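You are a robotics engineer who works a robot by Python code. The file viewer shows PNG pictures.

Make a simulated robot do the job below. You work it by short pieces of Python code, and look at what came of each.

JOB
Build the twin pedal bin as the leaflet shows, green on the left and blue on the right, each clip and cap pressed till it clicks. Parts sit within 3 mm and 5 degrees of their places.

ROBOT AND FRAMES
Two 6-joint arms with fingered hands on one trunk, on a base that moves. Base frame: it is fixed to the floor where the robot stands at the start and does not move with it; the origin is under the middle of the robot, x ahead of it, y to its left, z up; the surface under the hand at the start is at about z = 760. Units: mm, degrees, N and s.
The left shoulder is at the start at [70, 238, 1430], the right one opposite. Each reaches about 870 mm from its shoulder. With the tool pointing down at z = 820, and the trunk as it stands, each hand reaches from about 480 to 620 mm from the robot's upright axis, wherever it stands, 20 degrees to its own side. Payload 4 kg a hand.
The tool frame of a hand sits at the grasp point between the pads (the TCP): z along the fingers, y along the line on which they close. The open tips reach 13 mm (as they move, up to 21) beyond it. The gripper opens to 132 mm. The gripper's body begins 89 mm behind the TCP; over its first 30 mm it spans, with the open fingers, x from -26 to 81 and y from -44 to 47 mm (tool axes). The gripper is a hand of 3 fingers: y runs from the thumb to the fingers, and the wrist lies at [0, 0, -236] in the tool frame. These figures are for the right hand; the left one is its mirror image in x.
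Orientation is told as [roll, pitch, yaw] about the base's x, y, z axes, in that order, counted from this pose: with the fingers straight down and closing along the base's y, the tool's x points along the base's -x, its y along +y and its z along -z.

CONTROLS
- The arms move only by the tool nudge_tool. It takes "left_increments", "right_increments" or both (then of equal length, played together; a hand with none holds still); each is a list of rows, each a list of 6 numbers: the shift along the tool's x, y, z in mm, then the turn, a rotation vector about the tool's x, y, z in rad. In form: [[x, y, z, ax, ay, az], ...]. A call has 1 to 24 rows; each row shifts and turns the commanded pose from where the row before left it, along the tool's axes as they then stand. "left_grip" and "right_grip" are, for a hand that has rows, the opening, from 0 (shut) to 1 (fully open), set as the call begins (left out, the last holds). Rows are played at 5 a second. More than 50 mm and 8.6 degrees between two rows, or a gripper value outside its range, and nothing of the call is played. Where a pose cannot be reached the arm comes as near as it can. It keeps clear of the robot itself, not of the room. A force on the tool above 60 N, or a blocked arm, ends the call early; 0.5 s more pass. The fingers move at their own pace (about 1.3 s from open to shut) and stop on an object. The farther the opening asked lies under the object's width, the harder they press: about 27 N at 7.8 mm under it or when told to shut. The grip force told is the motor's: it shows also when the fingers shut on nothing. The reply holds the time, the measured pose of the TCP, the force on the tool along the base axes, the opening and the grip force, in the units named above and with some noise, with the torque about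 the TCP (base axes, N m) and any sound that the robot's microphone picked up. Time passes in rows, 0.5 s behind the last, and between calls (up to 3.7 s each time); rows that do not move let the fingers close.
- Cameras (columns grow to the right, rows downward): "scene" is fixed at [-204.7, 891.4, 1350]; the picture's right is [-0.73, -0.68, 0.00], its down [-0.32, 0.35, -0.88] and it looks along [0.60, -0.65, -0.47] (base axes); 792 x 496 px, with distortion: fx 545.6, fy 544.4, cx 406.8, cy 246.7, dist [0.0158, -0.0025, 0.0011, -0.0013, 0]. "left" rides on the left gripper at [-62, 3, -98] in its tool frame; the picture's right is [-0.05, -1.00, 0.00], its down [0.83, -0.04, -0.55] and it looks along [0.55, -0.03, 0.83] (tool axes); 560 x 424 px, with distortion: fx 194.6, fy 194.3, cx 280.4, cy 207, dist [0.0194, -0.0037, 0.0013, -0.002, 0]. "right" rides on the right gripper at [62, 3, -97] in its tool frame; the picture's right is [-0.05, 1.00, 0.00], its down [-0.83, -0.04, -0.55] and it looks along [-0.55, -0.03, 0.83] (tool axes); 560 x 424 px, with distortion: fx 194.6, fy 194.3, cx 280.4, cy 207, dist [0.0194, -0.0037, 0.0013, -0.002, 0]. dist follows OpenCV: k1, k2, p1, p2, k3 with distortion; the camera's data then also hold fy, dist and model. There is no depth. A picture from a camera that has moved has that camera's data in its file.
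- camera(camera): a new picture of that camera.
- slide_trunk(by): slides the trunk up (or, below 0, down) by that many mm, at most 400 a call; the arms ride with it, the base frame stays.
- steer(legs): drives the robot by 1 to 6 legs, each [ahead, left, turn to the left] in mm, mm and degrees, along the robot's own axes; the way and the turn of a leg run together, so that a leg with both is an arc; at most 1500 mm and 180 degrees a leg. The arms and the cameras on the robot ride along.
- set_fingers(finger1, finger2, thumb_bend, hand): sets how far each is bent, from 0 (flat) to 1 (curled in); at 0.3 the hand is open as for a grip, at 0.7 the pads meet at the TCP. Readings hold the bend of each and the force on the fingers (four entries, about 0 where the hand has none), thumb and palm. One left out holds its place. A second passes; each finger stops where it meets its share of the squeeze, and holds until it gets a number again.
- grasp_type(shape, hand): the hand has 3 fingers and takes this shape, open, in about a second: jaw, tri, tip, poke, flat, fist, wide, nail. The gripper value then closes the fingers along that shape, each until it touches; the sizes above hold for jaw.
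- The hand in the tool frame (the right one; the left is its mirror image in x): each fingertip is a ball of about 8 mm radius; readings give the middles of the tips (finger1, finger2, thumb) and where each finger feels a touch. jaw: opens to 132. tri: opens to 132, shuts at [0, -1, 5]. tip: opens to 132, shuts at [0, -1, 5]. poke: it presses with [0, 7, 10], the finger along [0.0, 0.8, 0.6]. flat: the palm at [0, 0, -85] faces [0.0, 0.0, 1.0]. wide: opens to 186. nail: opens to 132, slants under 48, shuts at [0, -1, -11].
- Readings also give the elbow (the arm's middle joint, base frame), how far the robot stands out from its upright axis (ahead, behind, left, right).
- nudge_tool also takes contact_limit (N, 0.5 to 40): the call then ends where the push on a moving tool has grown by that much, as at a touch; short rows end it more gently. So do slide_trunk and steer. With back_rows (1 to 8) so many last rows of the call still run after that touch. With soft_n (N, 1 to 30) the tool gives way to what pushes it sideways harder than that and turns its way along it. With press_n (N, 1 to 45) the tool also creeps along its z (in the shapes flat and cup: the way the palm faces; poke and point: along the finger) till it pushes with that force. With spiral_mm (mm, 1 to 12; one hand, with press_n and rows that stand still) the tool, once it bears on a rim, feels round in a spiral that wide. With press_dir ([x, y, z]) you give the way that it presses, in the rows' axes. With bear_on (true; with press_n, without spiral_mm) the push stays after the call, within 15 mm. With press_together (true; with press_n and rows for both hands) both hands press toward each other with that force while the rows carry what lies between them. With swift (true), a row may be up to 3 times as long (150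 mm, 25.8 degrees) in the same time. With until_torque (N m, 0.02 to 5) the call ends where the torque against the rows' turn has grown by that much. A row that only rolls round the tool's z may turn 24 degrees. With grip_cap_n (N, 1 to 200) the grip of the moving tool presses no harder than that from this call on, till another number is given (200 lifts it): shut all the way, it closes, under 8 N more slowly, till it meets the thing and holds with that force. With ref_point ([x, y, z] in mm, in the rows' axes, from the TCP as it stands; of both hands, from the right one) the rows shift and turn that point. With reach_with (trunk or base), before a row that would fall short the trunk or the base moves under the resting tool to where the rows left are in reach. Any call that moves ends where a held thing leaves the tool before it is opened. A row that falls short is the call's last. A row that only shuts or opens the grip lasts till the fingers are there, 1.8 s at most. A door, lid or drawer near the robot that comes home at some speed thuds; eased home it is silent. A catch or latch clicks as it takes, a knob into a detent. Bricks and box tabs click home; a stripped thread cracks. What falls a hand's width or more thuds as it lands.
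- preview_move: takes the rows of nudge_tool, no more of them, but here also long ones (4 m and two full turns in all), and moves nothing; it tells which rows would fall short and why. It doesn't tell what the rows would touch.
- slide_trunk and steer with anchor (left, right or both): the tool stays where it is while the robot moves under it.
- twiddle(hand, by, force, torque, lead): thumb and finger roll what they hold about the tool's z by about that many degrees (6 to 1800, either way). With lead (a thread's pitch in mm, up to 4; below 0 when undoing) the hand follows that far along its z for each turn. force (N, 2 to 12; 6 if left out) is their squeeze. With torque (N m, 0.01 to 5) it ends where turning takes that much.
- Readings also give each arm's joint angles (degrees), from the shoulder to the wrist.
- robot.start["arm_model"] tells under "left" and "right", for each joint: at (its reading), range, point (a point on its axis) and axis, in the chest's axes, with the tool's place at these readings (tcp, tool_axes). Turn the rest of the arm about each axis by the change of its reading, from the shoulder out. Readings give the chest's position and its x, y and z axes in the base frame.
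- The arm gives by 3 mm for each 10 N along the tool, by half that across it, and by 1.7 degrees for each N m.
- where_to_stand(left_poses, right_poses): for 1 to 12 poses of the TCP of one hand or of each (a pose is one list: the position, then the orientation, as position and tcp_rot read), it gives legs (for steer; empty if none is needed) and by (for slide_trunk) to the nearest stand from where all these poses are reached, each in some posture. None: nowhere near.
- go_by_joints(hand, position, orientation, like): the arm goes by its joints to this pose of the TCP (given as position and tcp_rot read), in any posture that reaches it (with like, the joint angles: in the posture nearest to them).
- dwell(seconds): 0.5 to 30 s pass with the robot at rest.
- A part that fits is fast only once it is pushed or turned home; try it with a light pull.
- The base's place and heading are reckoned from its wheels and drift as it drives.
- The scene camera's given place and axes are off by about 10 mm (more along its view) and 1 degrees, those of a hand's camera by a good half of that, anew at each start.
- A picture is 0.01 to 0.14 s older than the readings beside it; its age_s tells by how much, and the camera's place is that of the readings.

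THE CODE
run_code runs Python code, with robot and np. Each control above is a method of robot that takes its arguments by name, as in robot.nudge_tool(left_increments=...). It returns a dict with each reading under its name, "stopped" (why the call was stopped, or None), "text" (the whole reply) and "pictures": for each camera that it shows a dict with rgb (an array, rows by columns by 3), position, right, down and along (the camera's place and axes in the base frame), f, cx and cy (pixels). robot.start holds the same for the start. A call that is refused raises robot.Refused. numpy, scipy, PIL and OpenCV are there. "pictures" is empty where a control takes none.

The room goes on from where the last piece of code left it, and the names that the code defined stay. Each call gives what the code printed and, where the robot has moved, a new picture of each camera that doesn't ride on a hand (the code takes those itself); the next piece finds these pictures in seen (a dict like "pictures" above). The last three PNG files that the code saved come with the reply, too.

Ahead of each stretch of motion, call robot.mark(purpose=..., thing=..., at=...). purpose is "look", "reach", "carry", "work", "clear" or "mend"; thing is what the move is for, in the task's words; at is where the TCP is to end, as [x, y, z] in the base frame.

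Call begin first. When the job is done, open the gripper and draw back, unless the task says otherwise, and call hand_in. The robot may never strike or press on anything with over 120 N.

Request:
begin()

```text
The code runs in /workdir/runs/start0.
time: 0.0
left_position: [645.3, 45.3, 1063.4]
left_tcp_rot: [0.0, 0.1, 0.1]
left_force: [-0.5, -1.1, 0.5]
left_moment: [-0.03, 0.04, 0.01]
left_gripper_width: 131.7
left_grasp_force: 0.1
left_shape: jaw
left_bend: [0.3, 0.3, 0.3]
left_finger forces: [0.0, 0.1, 0.1, 0.0, 0.1, 0.1]
left_fingertips: [[-12.2, 74.6, 5.0], [12.4, 74.0, 5.2], [0.5, -74.1, 4.7]]
left_joint angles: [55.9, -19.4, 0.0, 41.2, -10.8, -98.4, 104.7]
left_elbow: [339.5, 130.3, 1283.5]
right_position: [369.7, -363.4, 1014.7]
right_tcp_rot: [0.2, 0.0, -0.1]
right_force: [-0.1, 0.3, -0.4]
right_moment: [0.03, 0.01, 0.02]
right_gripper_width: 132.0
right_grasp_force: 0.1
right_shape: jaw
right_bend: [0.3, 0.3, 0.3]
right_finger forces: [0.1, 0.0, 0.1, 0.1, 0.1, 0.0]
right_fingertips: [[11.5, 74.5, 5.5], [-12.0, 74.8, 5.0], [-0.1, -75.0, 3.6]]
right_joint angles: [-54.2, 137.7, 0.0, 120.8, 83.5, -23.3, -29.5]
right_elbow: [278.2, -452.3, 1544.2]
trunk travel left (down, up): [-875.0, 65.0]
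robot x, y, heading: [0.8, 1.4, 0.2]
stands out: [733.0, 235.0, 306.0, 533.0]
chest position: [4.9, -1.5, 1429.6]
chest axes: [[1.0, 0.0, -0.0031], [0.0, 1.0, 0.0012], [0.0031, -0.0012, 1.0]]
at 0 s; pictures: scene
```

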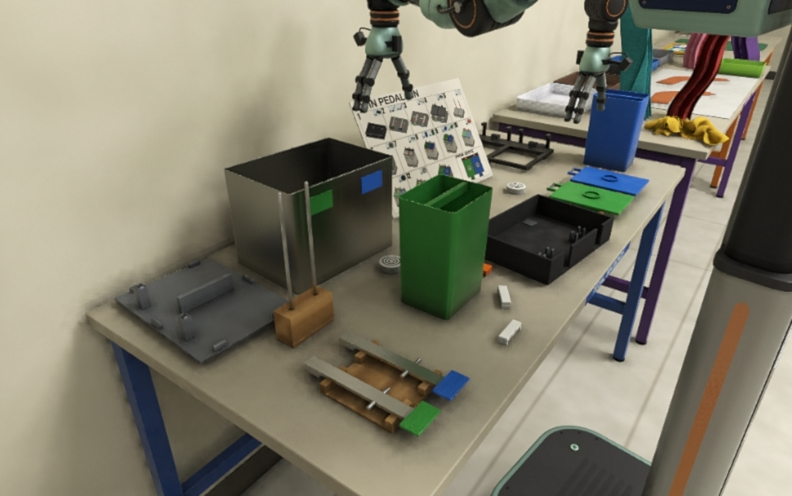

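```python
from PIL import Image
import cv2, json
def save(img,name,scale=1):
    im=Image.fromarray(np.asarray(img).astype(np.uint8))
    if scale!=1: im=im.resize((int(im.width*scale),int(im.height*scale)),Image.LANCZOS)
    im.save(name)
print(robot.start.keys())
print(robot.start['arm_model'])
P={}
for c in ['scene','left','right']:
    r=robot.camera(camera=c)
    P[c]=r['pictures'][c]
    print({k:v for k,v in P[c].items() if k!='rgb'})
    save(P[c]['rgb'],c+'.png',2)
```

```text
dict_keys(['stopped', 'text', 'time', 'left_position', 'left_tcp_rot', 'left_force', 'left_moment', 'left_gripper_width', 'left_grasp_force', 'left_shape', 'left_bend', 'left_finger forces', 'left_fingertips', 'left_joint angles', 'left_elbow', 'right_position', 'right_tcp_rot', 'right_force', 'right_moment', 'right_gripper_width', 'right_grasp_force', 'right_shape', 'right_bend', 'right_finger forces', 'right_fingertips', 'right_joint angles', 'right_elbow', 'trunk travel left (down, up)', 'robot x, y, heading', 'stands out', 'chest position', 'chest axes', 'pictures', 'arm_model'])
{'left': {'at': [55.92, -19.37, 0.0, 41.18, -10.83, -98.36, 104.69], 'range': [[-66.0, 170.0], [-23.0, 147.0], [0.0, 0.0], [2.0, 144.0], [-164.0, 164.0], [-115.0, 115.0], [-172.0, 172.0]], 'point': [[65.6, 169.6, 0.4], [65.6, 239.4, 0.4], [140.8, 207.5, -50.2], [333.2, 132.9, -143.4], [432.7, 101.2, -157.2], [637.9, 47.7, -124.9], [638.1, 47.6, -179.9]], 'axis': [[0.0, -1.0, 0.0012], [0.5578, 0.001, 0.83], [0.0, 0.0, 0.0], [-0.2753, -0.9432, 0.1862], [-0.9566, 0.2495, -0.1507], [-0.2524, -0.9676, 0.0004], [-0.0051, 0.0018, 1.0]], 'slides': [False, False, False, False, False, False, False], 'tcp': [639.1, 47.2, -361.2], 'tool_axes': [[-1.0, -0.0013, -0.0051], [-0.0013, 1.0, -0.0018], [0.0051, -0.0018, -1.0]]},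 'right': {'at': [-54.15, 137.68, 0.0, 120.77, 83.54, -23.3, -29.48], 'range': [[-66.0, 170.0], [-23.0, 147.0], [0.0, 0.0], [2.0, 144.0], [-164.0, 164.0], [-115.0, 115.0], [-172.0, 172.0]], 'point': [[65.6, -166.1, 0.8], [65.6, -235.9, 0.9], [123.1, -300.6, 42.8], [274.8, -451.6, 116.4], [319.3, -434.2, 22.6], [362.1, -360.6, -174.3], [362.4, -360.7, -229.3]], 'axis': [[0.0, -1.0, 0.0012], [-0.5881, 0.001, 0.8088], [0.0, 0.0, 0.0], [0.5445, 0.7399, 0.3951], [0.1995, 0.3433, -0.9178], [0.8708, -0.4917, 0.0053], [0.0055, -0.0012, -1.0]], 'slides': [False, False, False, False, False, False, False], 'tcp': [363.4, -360.9, -410.7], 'tool_axes': [[-1.0, -0.0006, -0.0055], [-0.0006, 1.0, -0.0012], [0.0055, -0.0012, -1.0]]}}
{'position': array([-204.7,  891.4, 1350. ]), 'right': array([-0.7332, -0.6801,  0.    ]), 'down': array([-0.3229,  0.3481, -0.8801]), 'along': array([ 0.5985, -0.6453, -0.4748]), 'f': 545.6, 'cx': 406.8, 'cy': 246.7, 'fy': 544.4, 'dist': array([ 0.0158, -0.0025,  0.0011, -0.0013,  0.    ]), 'model': 'radial', 'age_s': 0.064}
{'position': array([ 706.9,   48.5, 1160.9]), 'right': array([ 5.290e-02, -9.986e-01,  3.000e-04]), 'down': array([-0.8304, -0.0439,  0.5554]), 'along': array([-0.5547, -0.0298, -0.8315]), 'f': 194.6, 'cx': 280.4, 'cy': 207.0, 'fy': 194.3, 'dist': array([ 0.0194, -0.0037,  0.0013, -0.002 ,  0.    ]), 'model': 'radial', 'age_s': 0.091}
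{'position': array([ 308. , -359. , 1112.3]), 'right': array([0.0501, 0.9988, 0.0014]), 'down': array([ 0.8319, -0.0425,  0.5534]), 'along': array([ 0.5527, -0.0266, -0.8329]), 'f': 194.6, 'cx': 280.4, 'cy': 207.0, 'fy': 194.3, 'dist': array([ 0.0194, -0.0037,  0.0013, -0.002 ,  0.    ]), 'model': 'radial', 'age_s': 0.081}
at 0 s; pictures: scene.png, left.png, right.png
```

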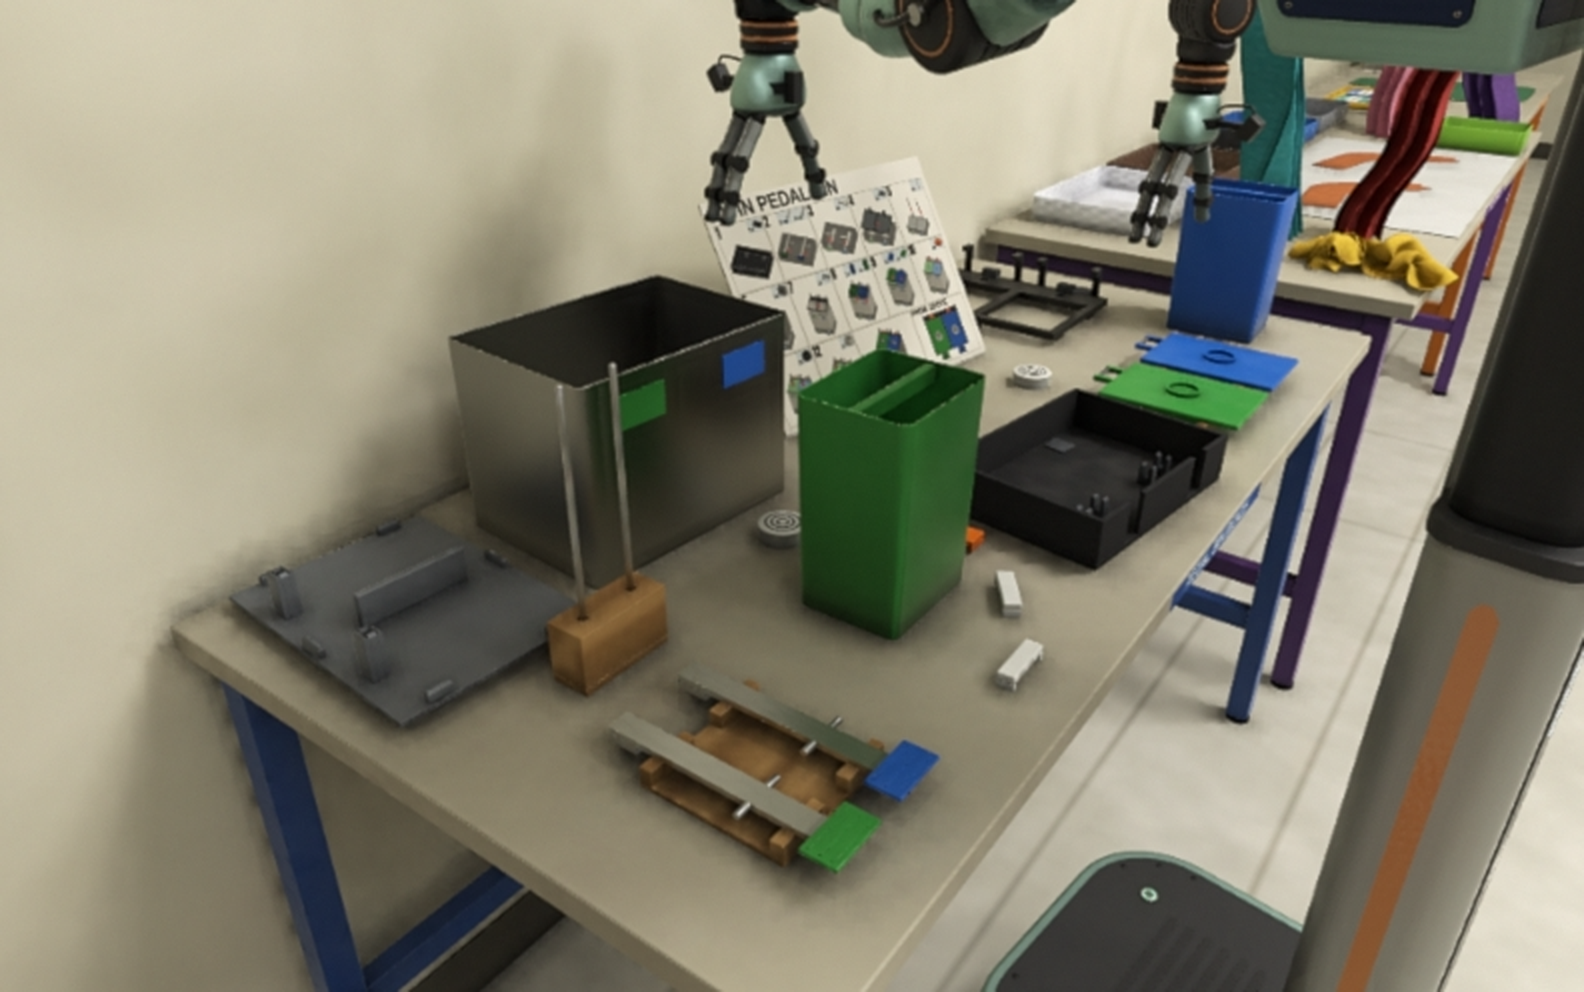

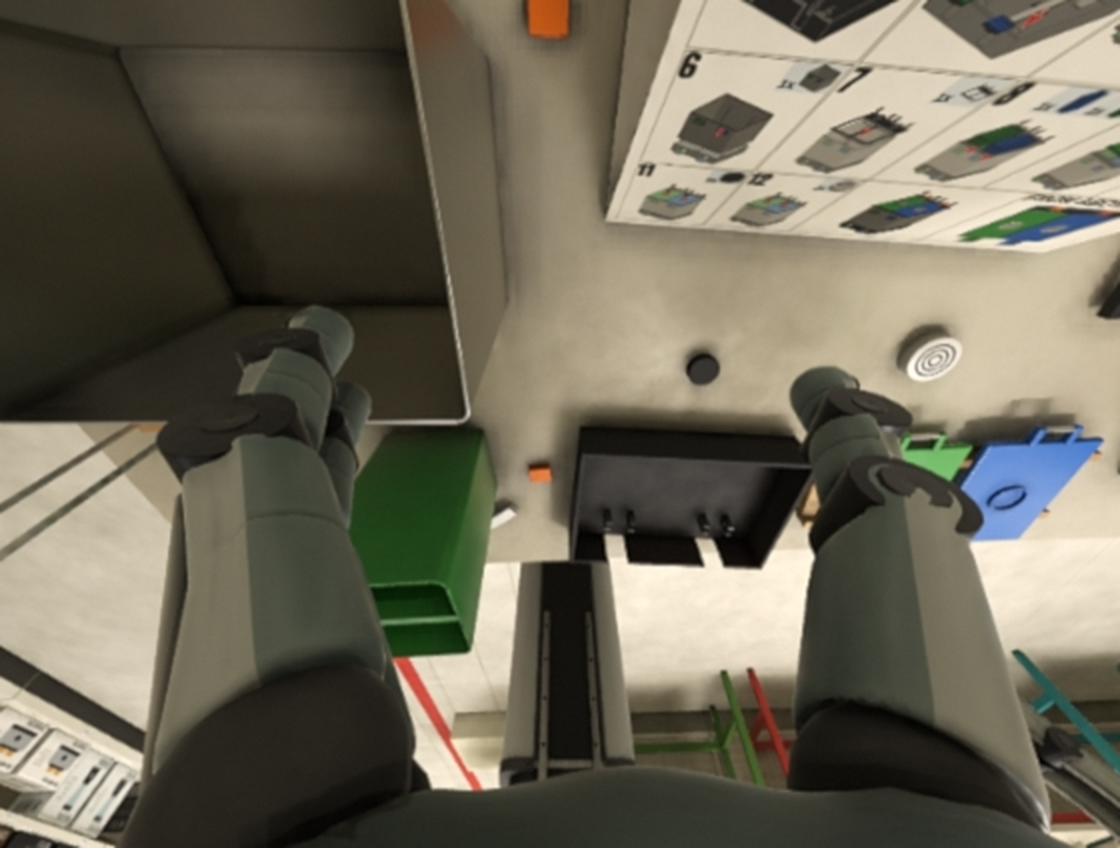

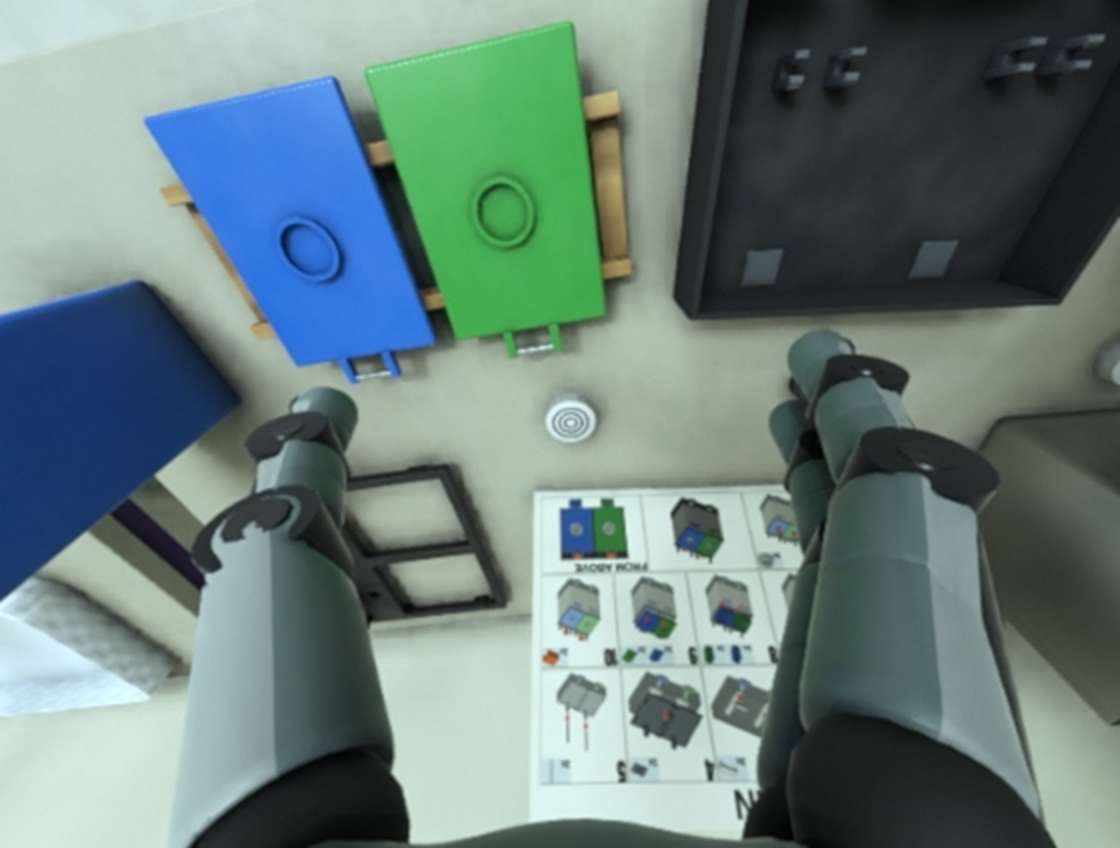

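```python
lib = r'''
import numpy as np, cv2, pickle
from PIL import Image, ImageDraw
from scipy.spatial.transform import Rotation as Rot
def save(img,name,scale=1):
    im=Image.fromarray(np.clip(np.asarray(img),0,255).astype(np.uint8))
    if scale!=1: im=im.resize((int(im.width*scale),int(im.height*scale)),Image.BICUBIC)
    im.save(name)
def Kof(p): return np.array([[p['f'],0,p['cx']],[0,p['fy'],p['cy']],[0,0,1.]])
def Rof(p):
    M=np.array([p['right'],p['down'],p['along']],float)
    u,s,vt=np.linalg.svd(M); return u@vt
def proj(p,X):
    X=np.atleast_2d(np.array(X,float))
    Xc=(X-np.array(p['position']))@Rof(p).T
    x=Xc[:,0]/Xc[:,2]; y=Xc[:,1]/Xc[:,2]
    k1,k2,p1,p2,k3=p['dist']; r2=x*x+y*y
    d=1+k1*r2+k2*r2*r2+k3*r2**3
    xd=x*d+2*p1*x*y+p2*(r2+2*x*x); yd=y*d+p1*(r2+2*y*y)+2*p2*x*y
    return np.stack([p['f']*xd+p['cx'],p['fy']*yd+p['cy']],1)
def ray(p,uv):
    uv=np.array(uv,float).reshape(-1,1,2)
    n=cv2.undistortPointsIter(uv,Kof(p),np.array(p['dist'],float),None,None,(3,50,1e-9)).reshape(-1,2)
    d=np.c_[n,np.ones(len(n))]@Rof(p)
    return d/np.linalg.norm(d,axis=1)[:,None]
def onz(p,uv,z):
    d=ray(p,uv); o=np.array(p['position'],float)
    t=(z-o[2])/d[:,2]
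    return np.squeeze(o+d*t[:,None])
def onplane(p,uv,P0,n):
    d=ray(p,uv); o=np.array(p['position'],float); n=np.array(n,float)
    t=((np.array(P0)-o)@n)/(d@n)
    return np.squeeze(o+d*t[:,None])
def tri(obs):
    A=np.zeros((3,3));b=np.zeros(3)
    for p,uv in obs:
        d=ray(p,uv)[0]; M=np.eye(3)-np.outer(d,d); A+=M; b+=M@np.array(p['position'])
    X=np.linalg.solve(A,b)
    return X,[round(float(np.linalg.norm(proj(p,X)[0]-np.array(uv))),1) for p,uv in obs]
def crop(p,x0,y0,x1,y1,s,name=None,grid=20,gamma=1.0,pts=None,rot180=False):
    img=p['rgb'] if isinstance(p,dict) else p
    img=np.asarray(img,np.float32)
    W=int((x1-x0)*s);H=int((y1-y0)*s)
    # pixel centre (u,v) maps to ((u-x0)*s,(v-y0)*s)
    M=np.array([[s,0,-x0*s],[0,s,-y0*s]],float)
    o=cv2.warpAffine(img,M,(W,H),flags=cv2.INTER_CUBIC)
    o=255*(np.clip(o,0,255)/255)**gamma
    im=Image.fromarray(o.astype(np.uint8)); d=ImageDraw.Draw(im)
    if grid:
        for x in range(int(np.ceil(x0/grid))*grid,int(x1),grid):
            d.line([((x-x0)*s,0),((x-x0)*s,8)],fill=(255,0,0)); d.text(((x-x0)*s+2,8),str(x),fill=(255,0,0))
            for y in range(int(np.ceil(y0/grid))*grid,int(y1),grid):
                X=(x-x0)*s;Y=(y-y0)*s
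                d.line([(X-2,Y),(X+2,Y)],fill=(255,0,255)); d.line([(X,Y-2),(X,Y+2)],fill=(255,0,255))
        for y in range(int(np.ceil(y0/grid))*grid,int(y1),grid):
            d.line([(0,(y-y0)*s),(8,(y-y0)*s)],fill=(255,0,0)); d.text((10,(y-y0)*s-4),str(y),fill=(255,0,0))
    if pts is not None:
        for u,v in np.atleast_2d(pts):
            X=(u-x0)*s;Y=(v-y0)*s
            d.ellipse([X-2,Y-2,X+2,Y+2],outline=(255,255,0))
    if rot180: im=im.rotate(180)
    if name: im.save(name)
    return im
def planeview(p,O,ex,ey,W,H,s,gamma=1.0):
    # picture of a plane: pixel (i,j) = O + ex*i/s + ey*j/s
    i,j=np.meshgrid(np.arange(int(W*s)),np.arange(int(H*s)))
    X=np.array(O,float)+i.reshape(-1,1)/s*np.array(ex,float)+j.reshape(-1,1)/s*np.array(ey,float)
    uv=proj(p,X).astype(np.float32)
    Xc=(X-np.array(p['position']))@Rof(p).T
    bad=(Xc[:,2]<=1)|(np.hypot(Xc[:,0],Xc[:,1])>2.3*Xc[:,2])
    uv[bad]=-100
    o=cv2.remap(np.asarray(p['rgb'],np.float32),uv[:,0].reshape(i.shape),uv[:,1].reshape(i.shape),cv2.INTER_CUBIC)
    return 255*(np.clip(o,0,255)/255)**gamma
def topview(p,z,xr,yr,s,name=None,grid=20,gamma=1.0,pts=None):
    # up = +x, left = +y
    o=planeview(p,[xr[1],yr[1],z],[0,-1,0],[-1,0,0],yr[1]-yr[0],xr[1]-xr[0],s,gamma)
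    im=Image.fromarray(o.astype(np.uint8)); d=ImageDraw.Draw(im)
    if grid:
        for y in range(int(np.ceil(yr[0]/grid))*grid,int(yr[1])+1,grid):
            X=(yr[1]-y)*s; d.line([(X,0),(X,8)],fill=(255,0,0)); d.text((X+2,8),str(y),fill=(255,0,0))
            for x in range(int(np.ceil(xr[0]/grid))*grid,int(xr[1])+1,grid):
                Y=(xr[1]-x)*s
                d.line([(X-2,Y),(X+2,Y)],fill=(255,0,255)); d.line([(X,Y-2),(X,Y+2)],fill=(255,0,255))
        for x in range(int(np.ceil(xr[0]/grid))*grid,int(xr[1])+1,grid):
            Y=(xr[1]-x)*s; d.line([(0,Y),(8,Y)],fill=(255,0,0)); d.text((10,Y-4),str(x),fill=(255,0,0))
    if pts is not None:
        for q in np.atleast_2d(pts):
            X=(yr[1]-q[1])*s;Y=(xr[1]-q[0])*s
            d.ellipse([X-2,Y-2,X+2,Y+2],outline=(255,255,0))
    if name: im.save(name)
    return im
R0=np.diag([-1.,1,-1])
def rpy2R(r): return Rot.from_euler('xyz',r,degrees=True).as_matrix()@R0
def R2rpy(R): return Rot.from_matrix(R@R0).as_euler('xyz',degrees=True)
'''
open('lib.py','w').write(lib)
exec(lib)
np.set_printoptions(precision=1,suppress=True,linewidth=160)
def shot(c,n=6):
    ps=[robot.camera(camera=c) for _ in range(n)]
    p=dict(ps[-1]['pictures'][c])
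    p['rgb']=np.mean([q['pictures'][c]['rgb'].astype(np.float32) for q in ps],0)
    for k in ['position','right','down','along']:
        p[k]=np.mean([q['pictures'][c][k] for q in ps],0)
    p['reading']={k:v for k,v in ps[-1].items() if k not in('pictures','text')}
    return p
S0=shot('scene',10);L0=shot('left',10);R0p=shot('right',10)
print(S0['reading']['time'])
crop(S0,340,70,500,225,7,'a.png',grid=0)
crop(R0p,255,235,415,424,6,'b.png',grid=0,rot180=True)
crop(L0,295,0,560,135,5,'c.png',grid=0)
```

```text
Traceback (most recent call last):
  File "code2", line 109, in <module>
    print(S0['reading']['time'])
          ~~~~~~~~~~~~~^^^^^^^^
KeyError: 'time'
at 0 s; pictures: none, as the robot has not moved
```

```python
print(S0['reading'], robot.camera(camera='left')['text'])
crop(S0,340,70,500,225,7,'a.png',grid=0)
crop(R0p,255,235,415,424,6,'b.png',grid=0,rot180=True)
crop(L0,295,0,560,135,5,'c.png',grid=0)
```

```text
{'stopped': None, 'taken': ''} taken
at 0 s; pictures: a.png, b.png, c.png
```

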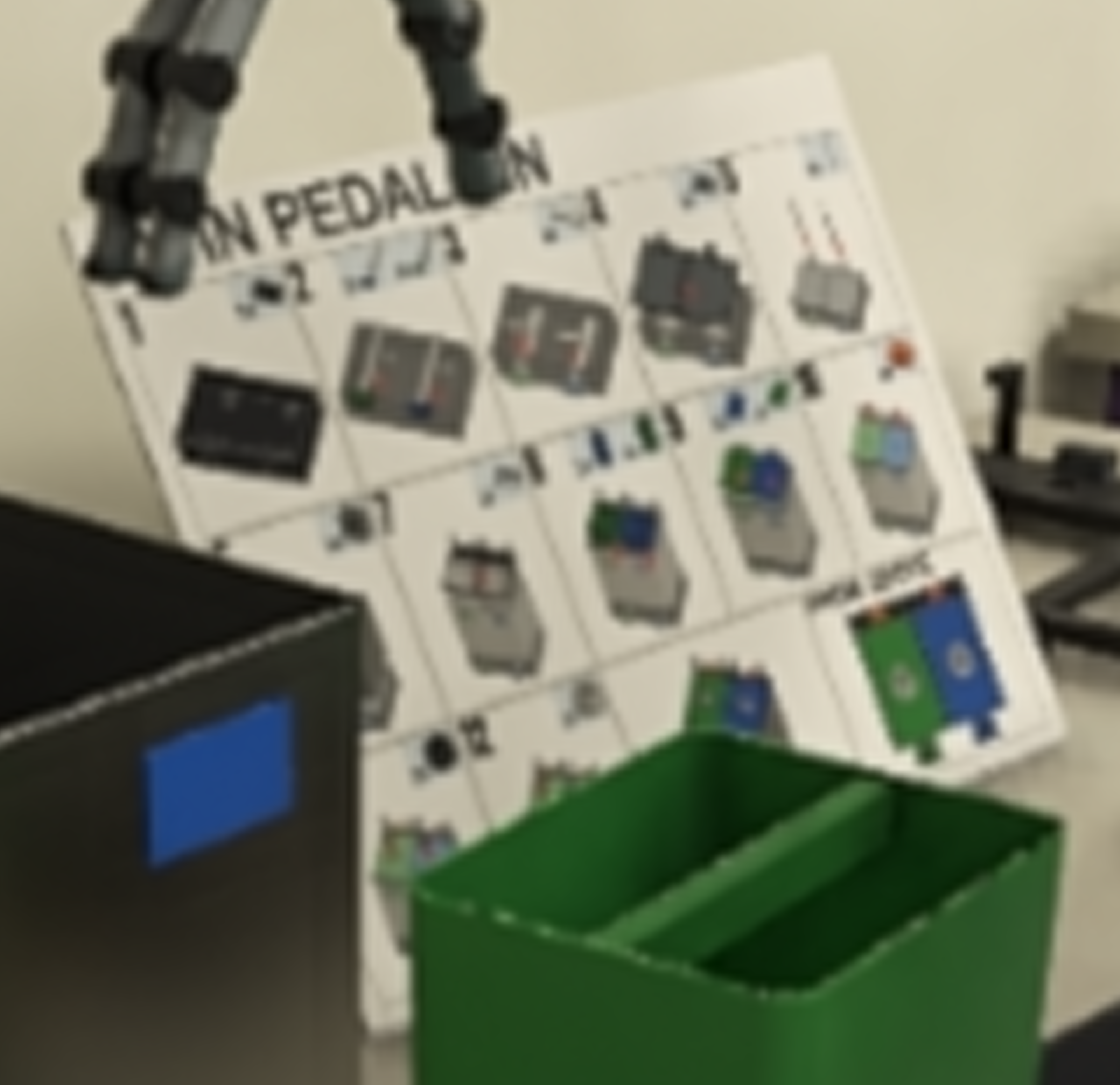

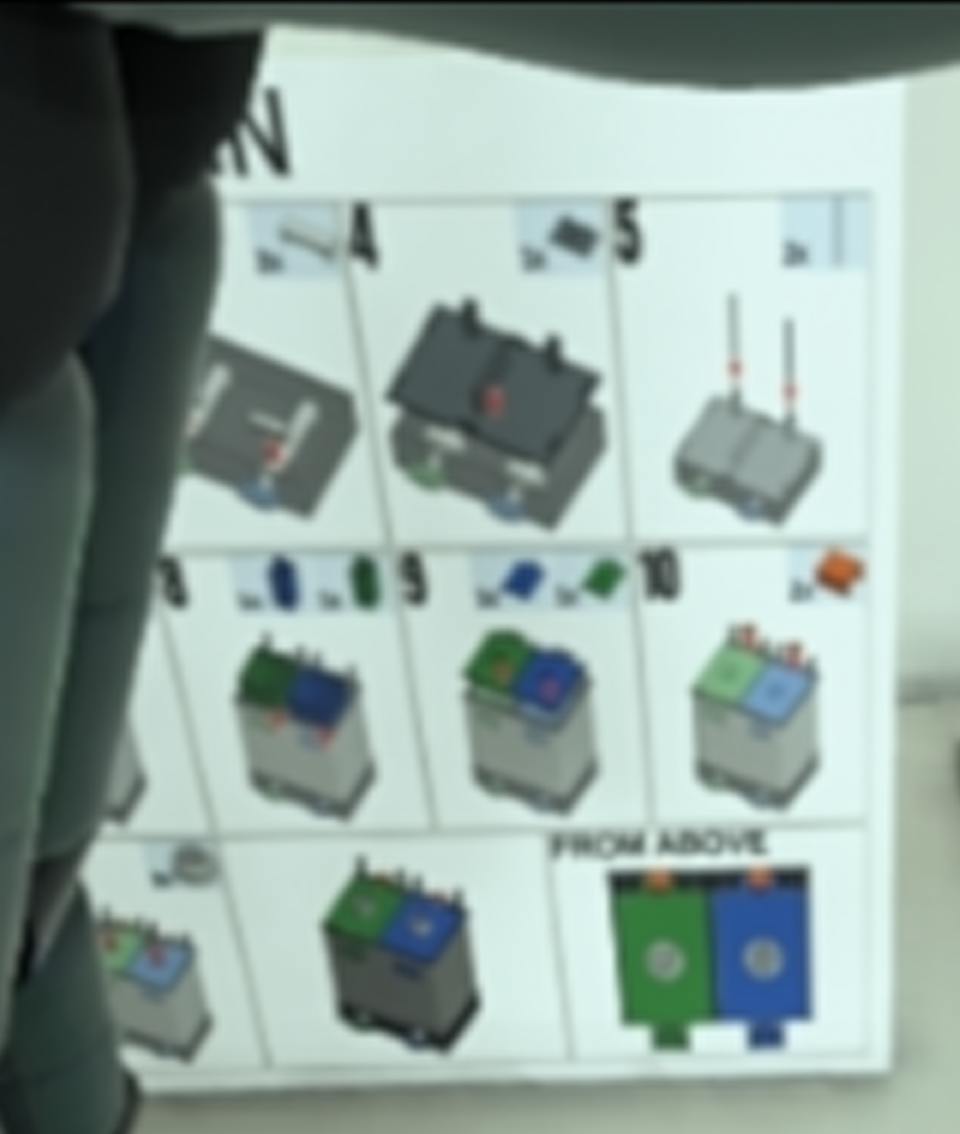

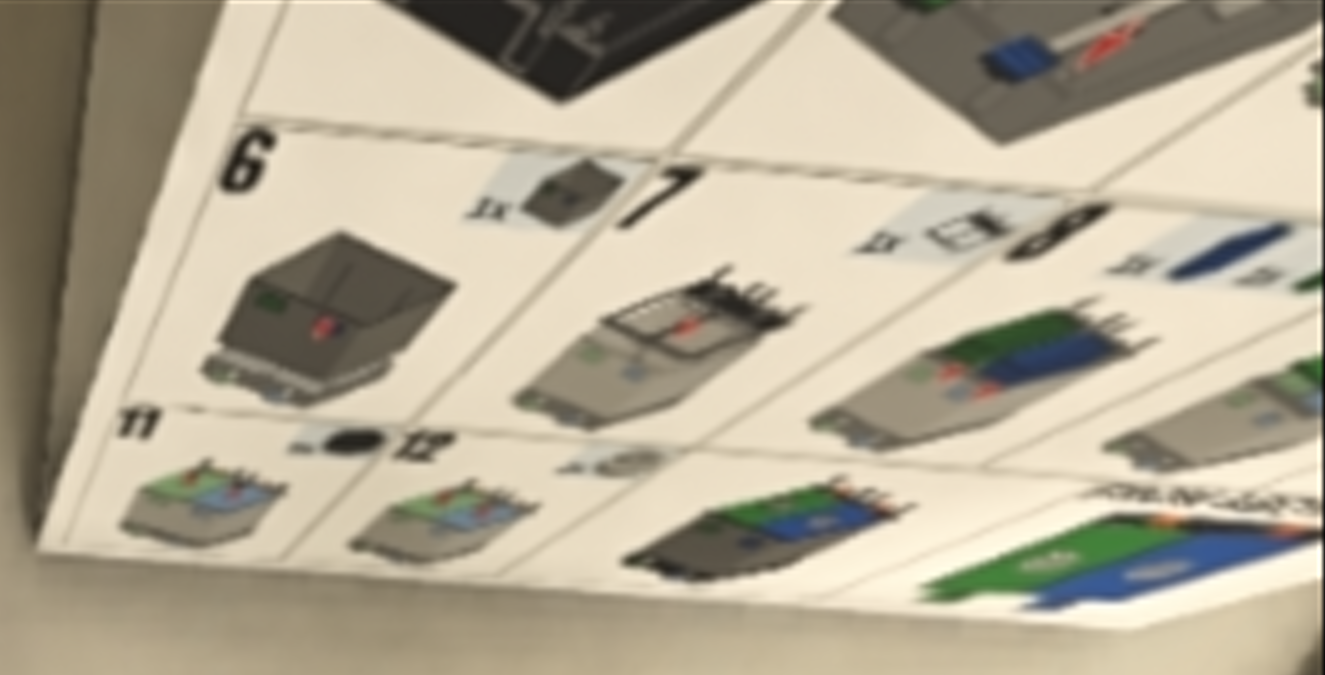

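```python
topview(S0,760,(150,900),(-850,850),0.9,'a.png',grid=50)
topview(L0,760,(150,900),(-850,850),0.9,'b.png',grid=50)
topview(R0p,760,(150,900),(-850,850),0.9,'c.png',grid=50)
```

```text
at 0 s; pictures: a.png, b.png, c.png
```

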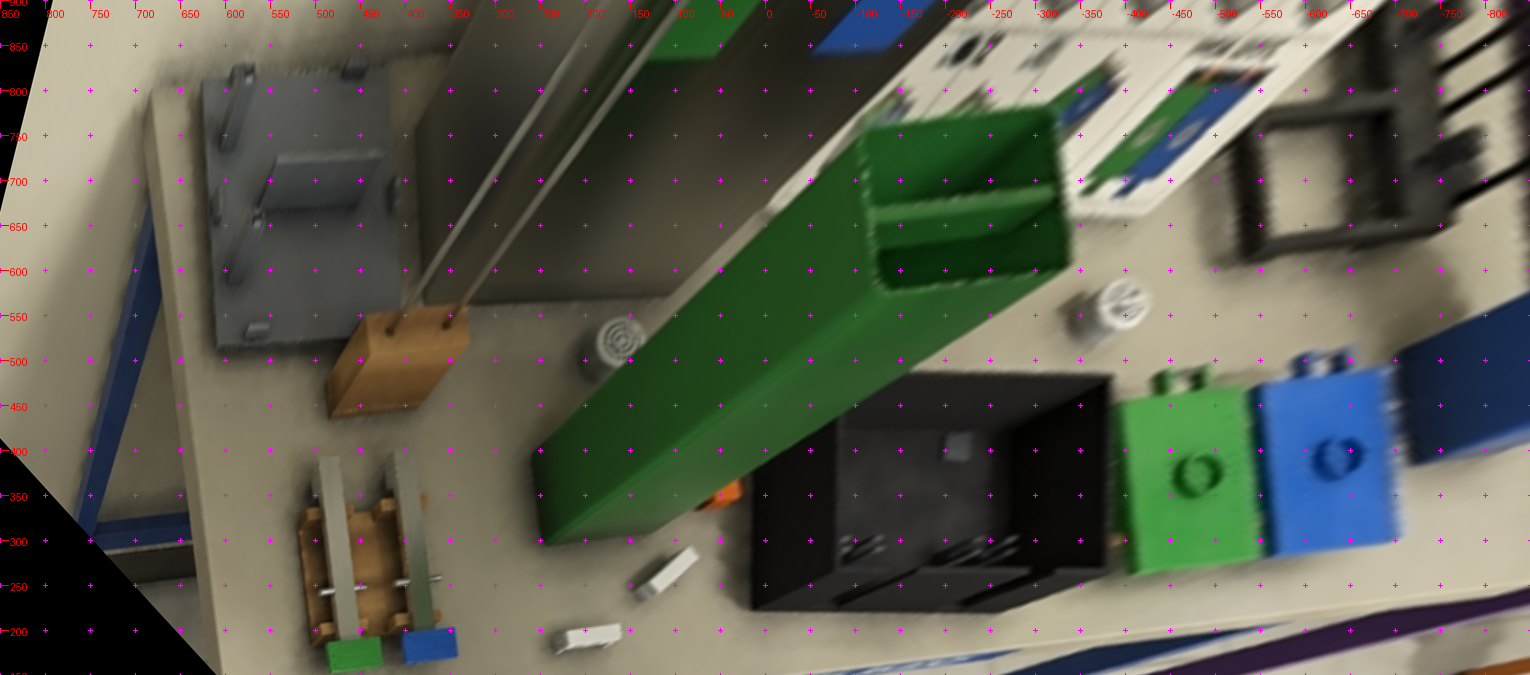

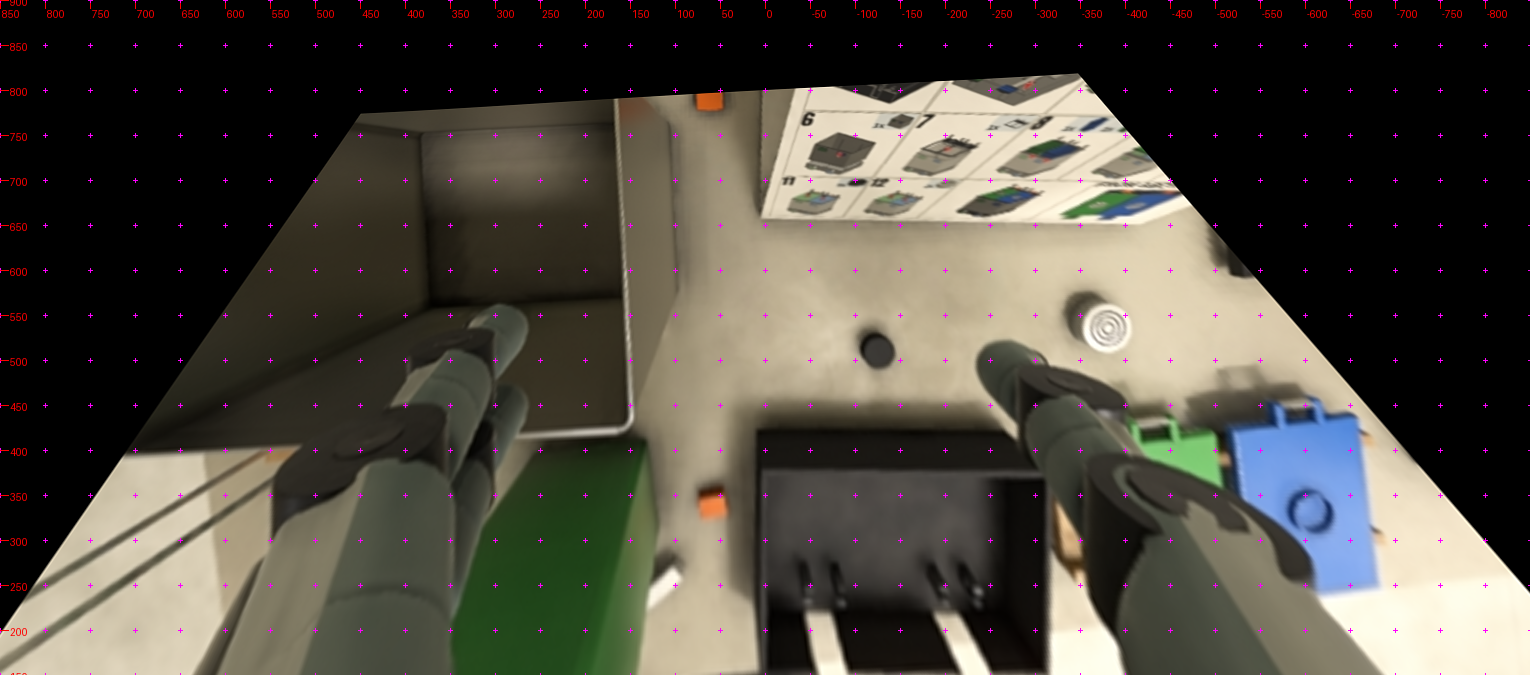

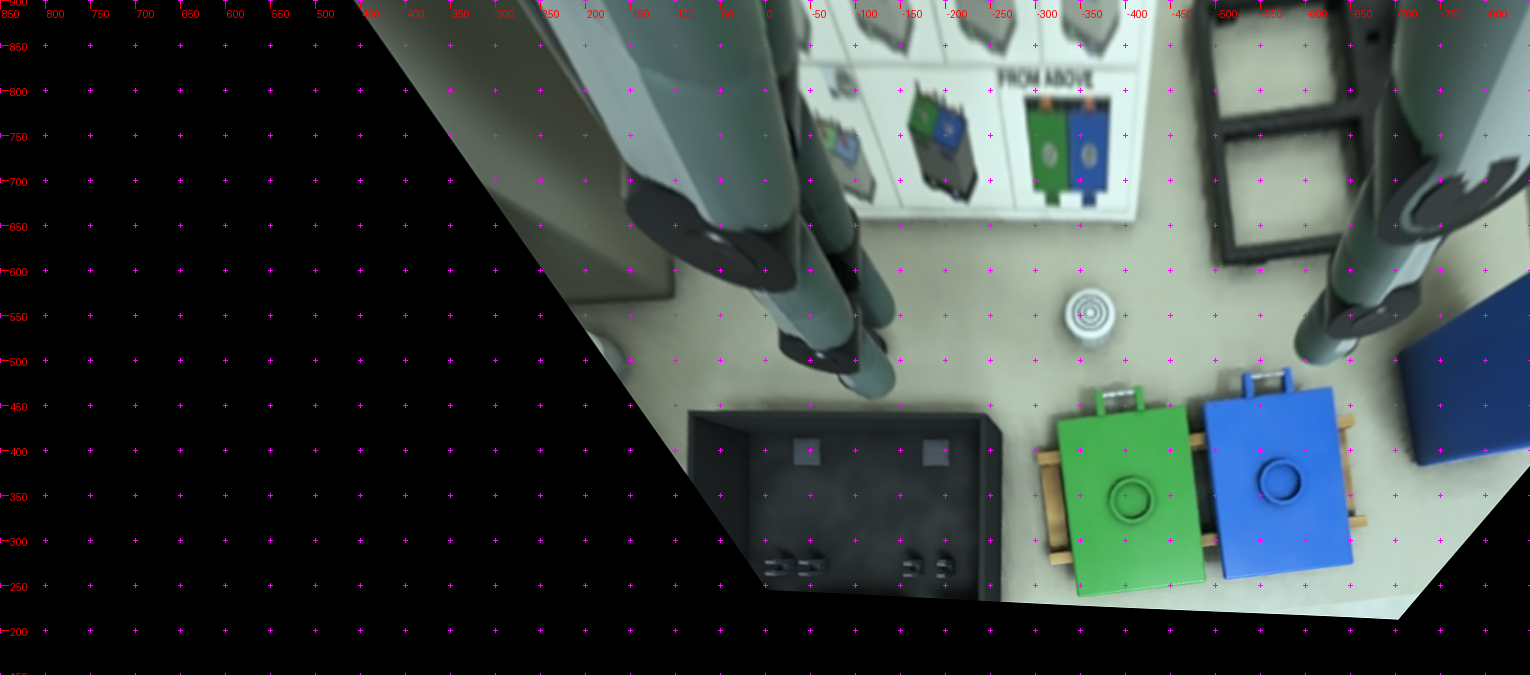

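```python
crop(S0,295,320,480,445,7,'a.png',gamma=0.8)
crop(S0,105,170,345,370,5,'b.png',gamma=0.7)
crop(S0,470,110,660,350,5,'c.png',gamma=0.55)
```

```text
at 0 s; pictures: a.png, b.png, c.png
```

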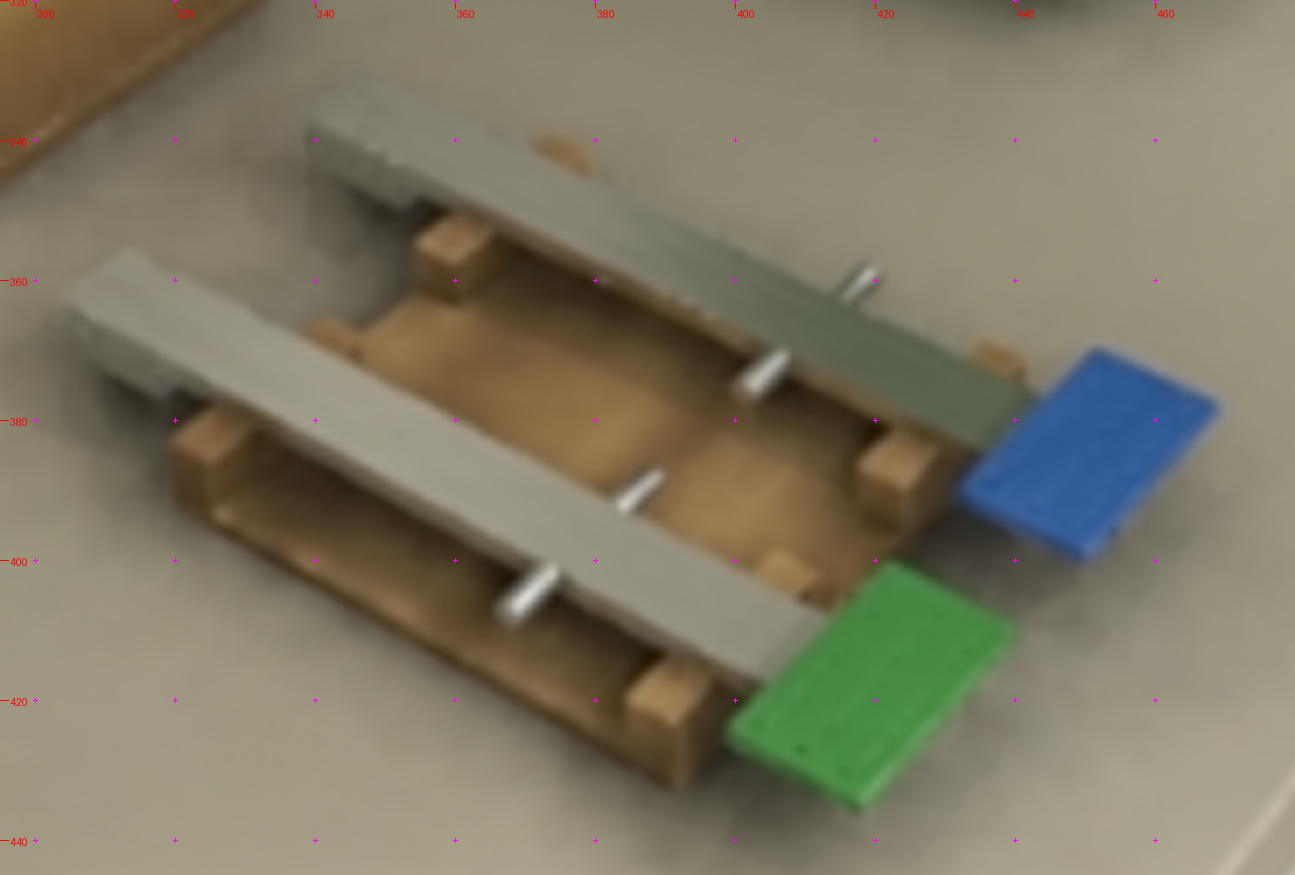

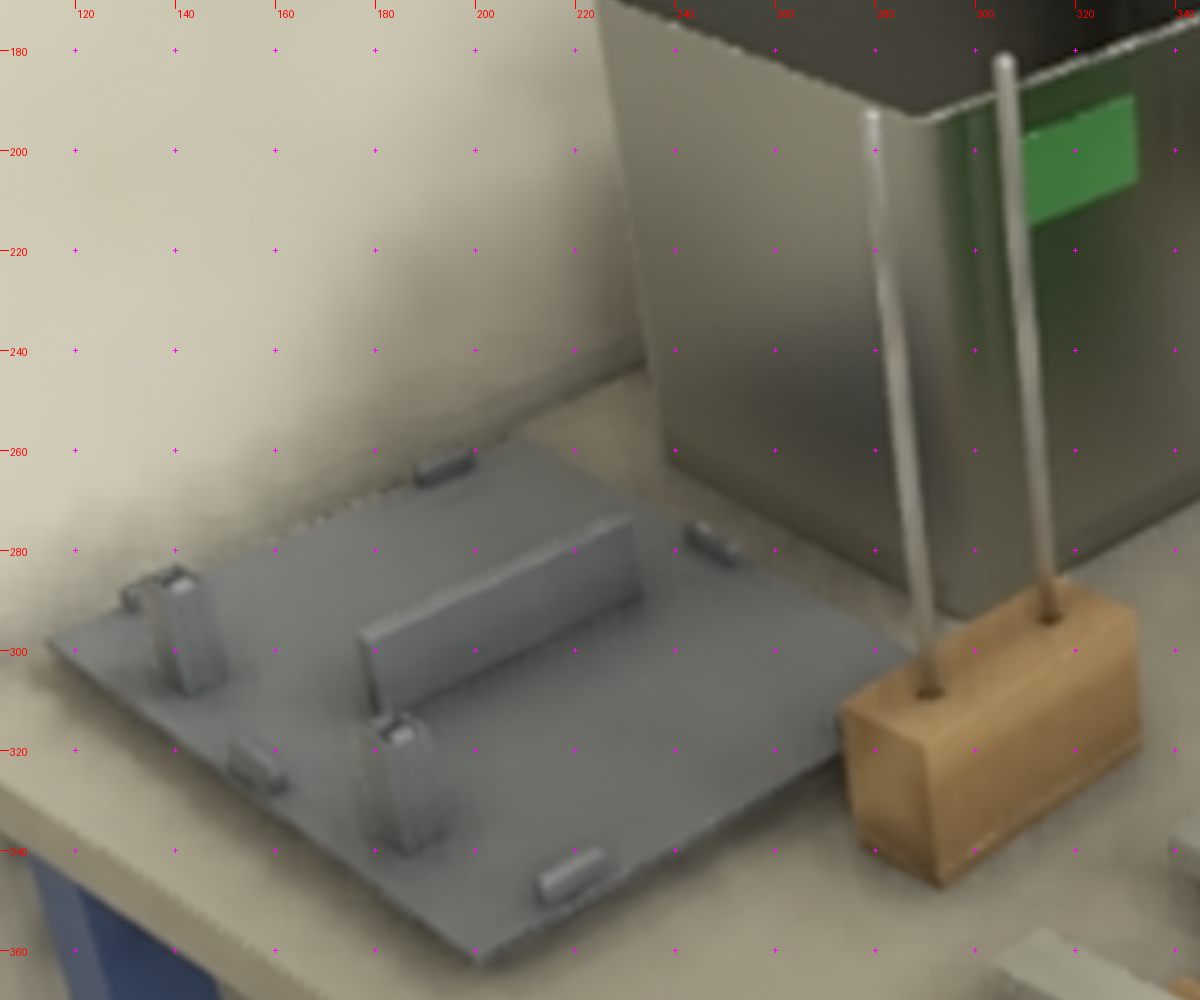

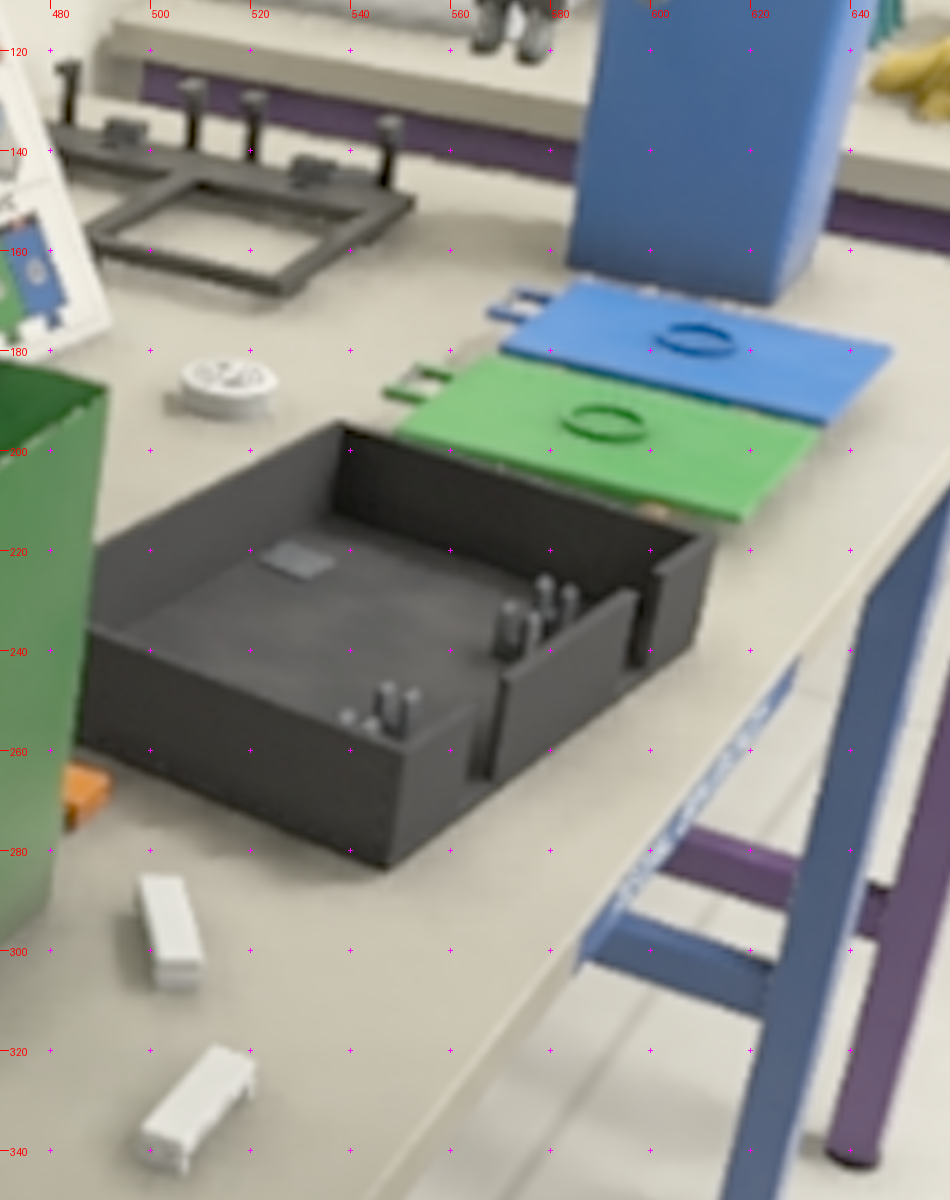

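```python
crop(R0p,330,0,560,170,6,'a.png',gamma=0.5)
crop(L0,235,160,420,300,7,'b.png',gamma=0.5)
crop(R0p,60,0,330,320,4,'c.png',gamma=0.8)
```

```text
at 0 s; pictures: a.png, b.png, c.png
```

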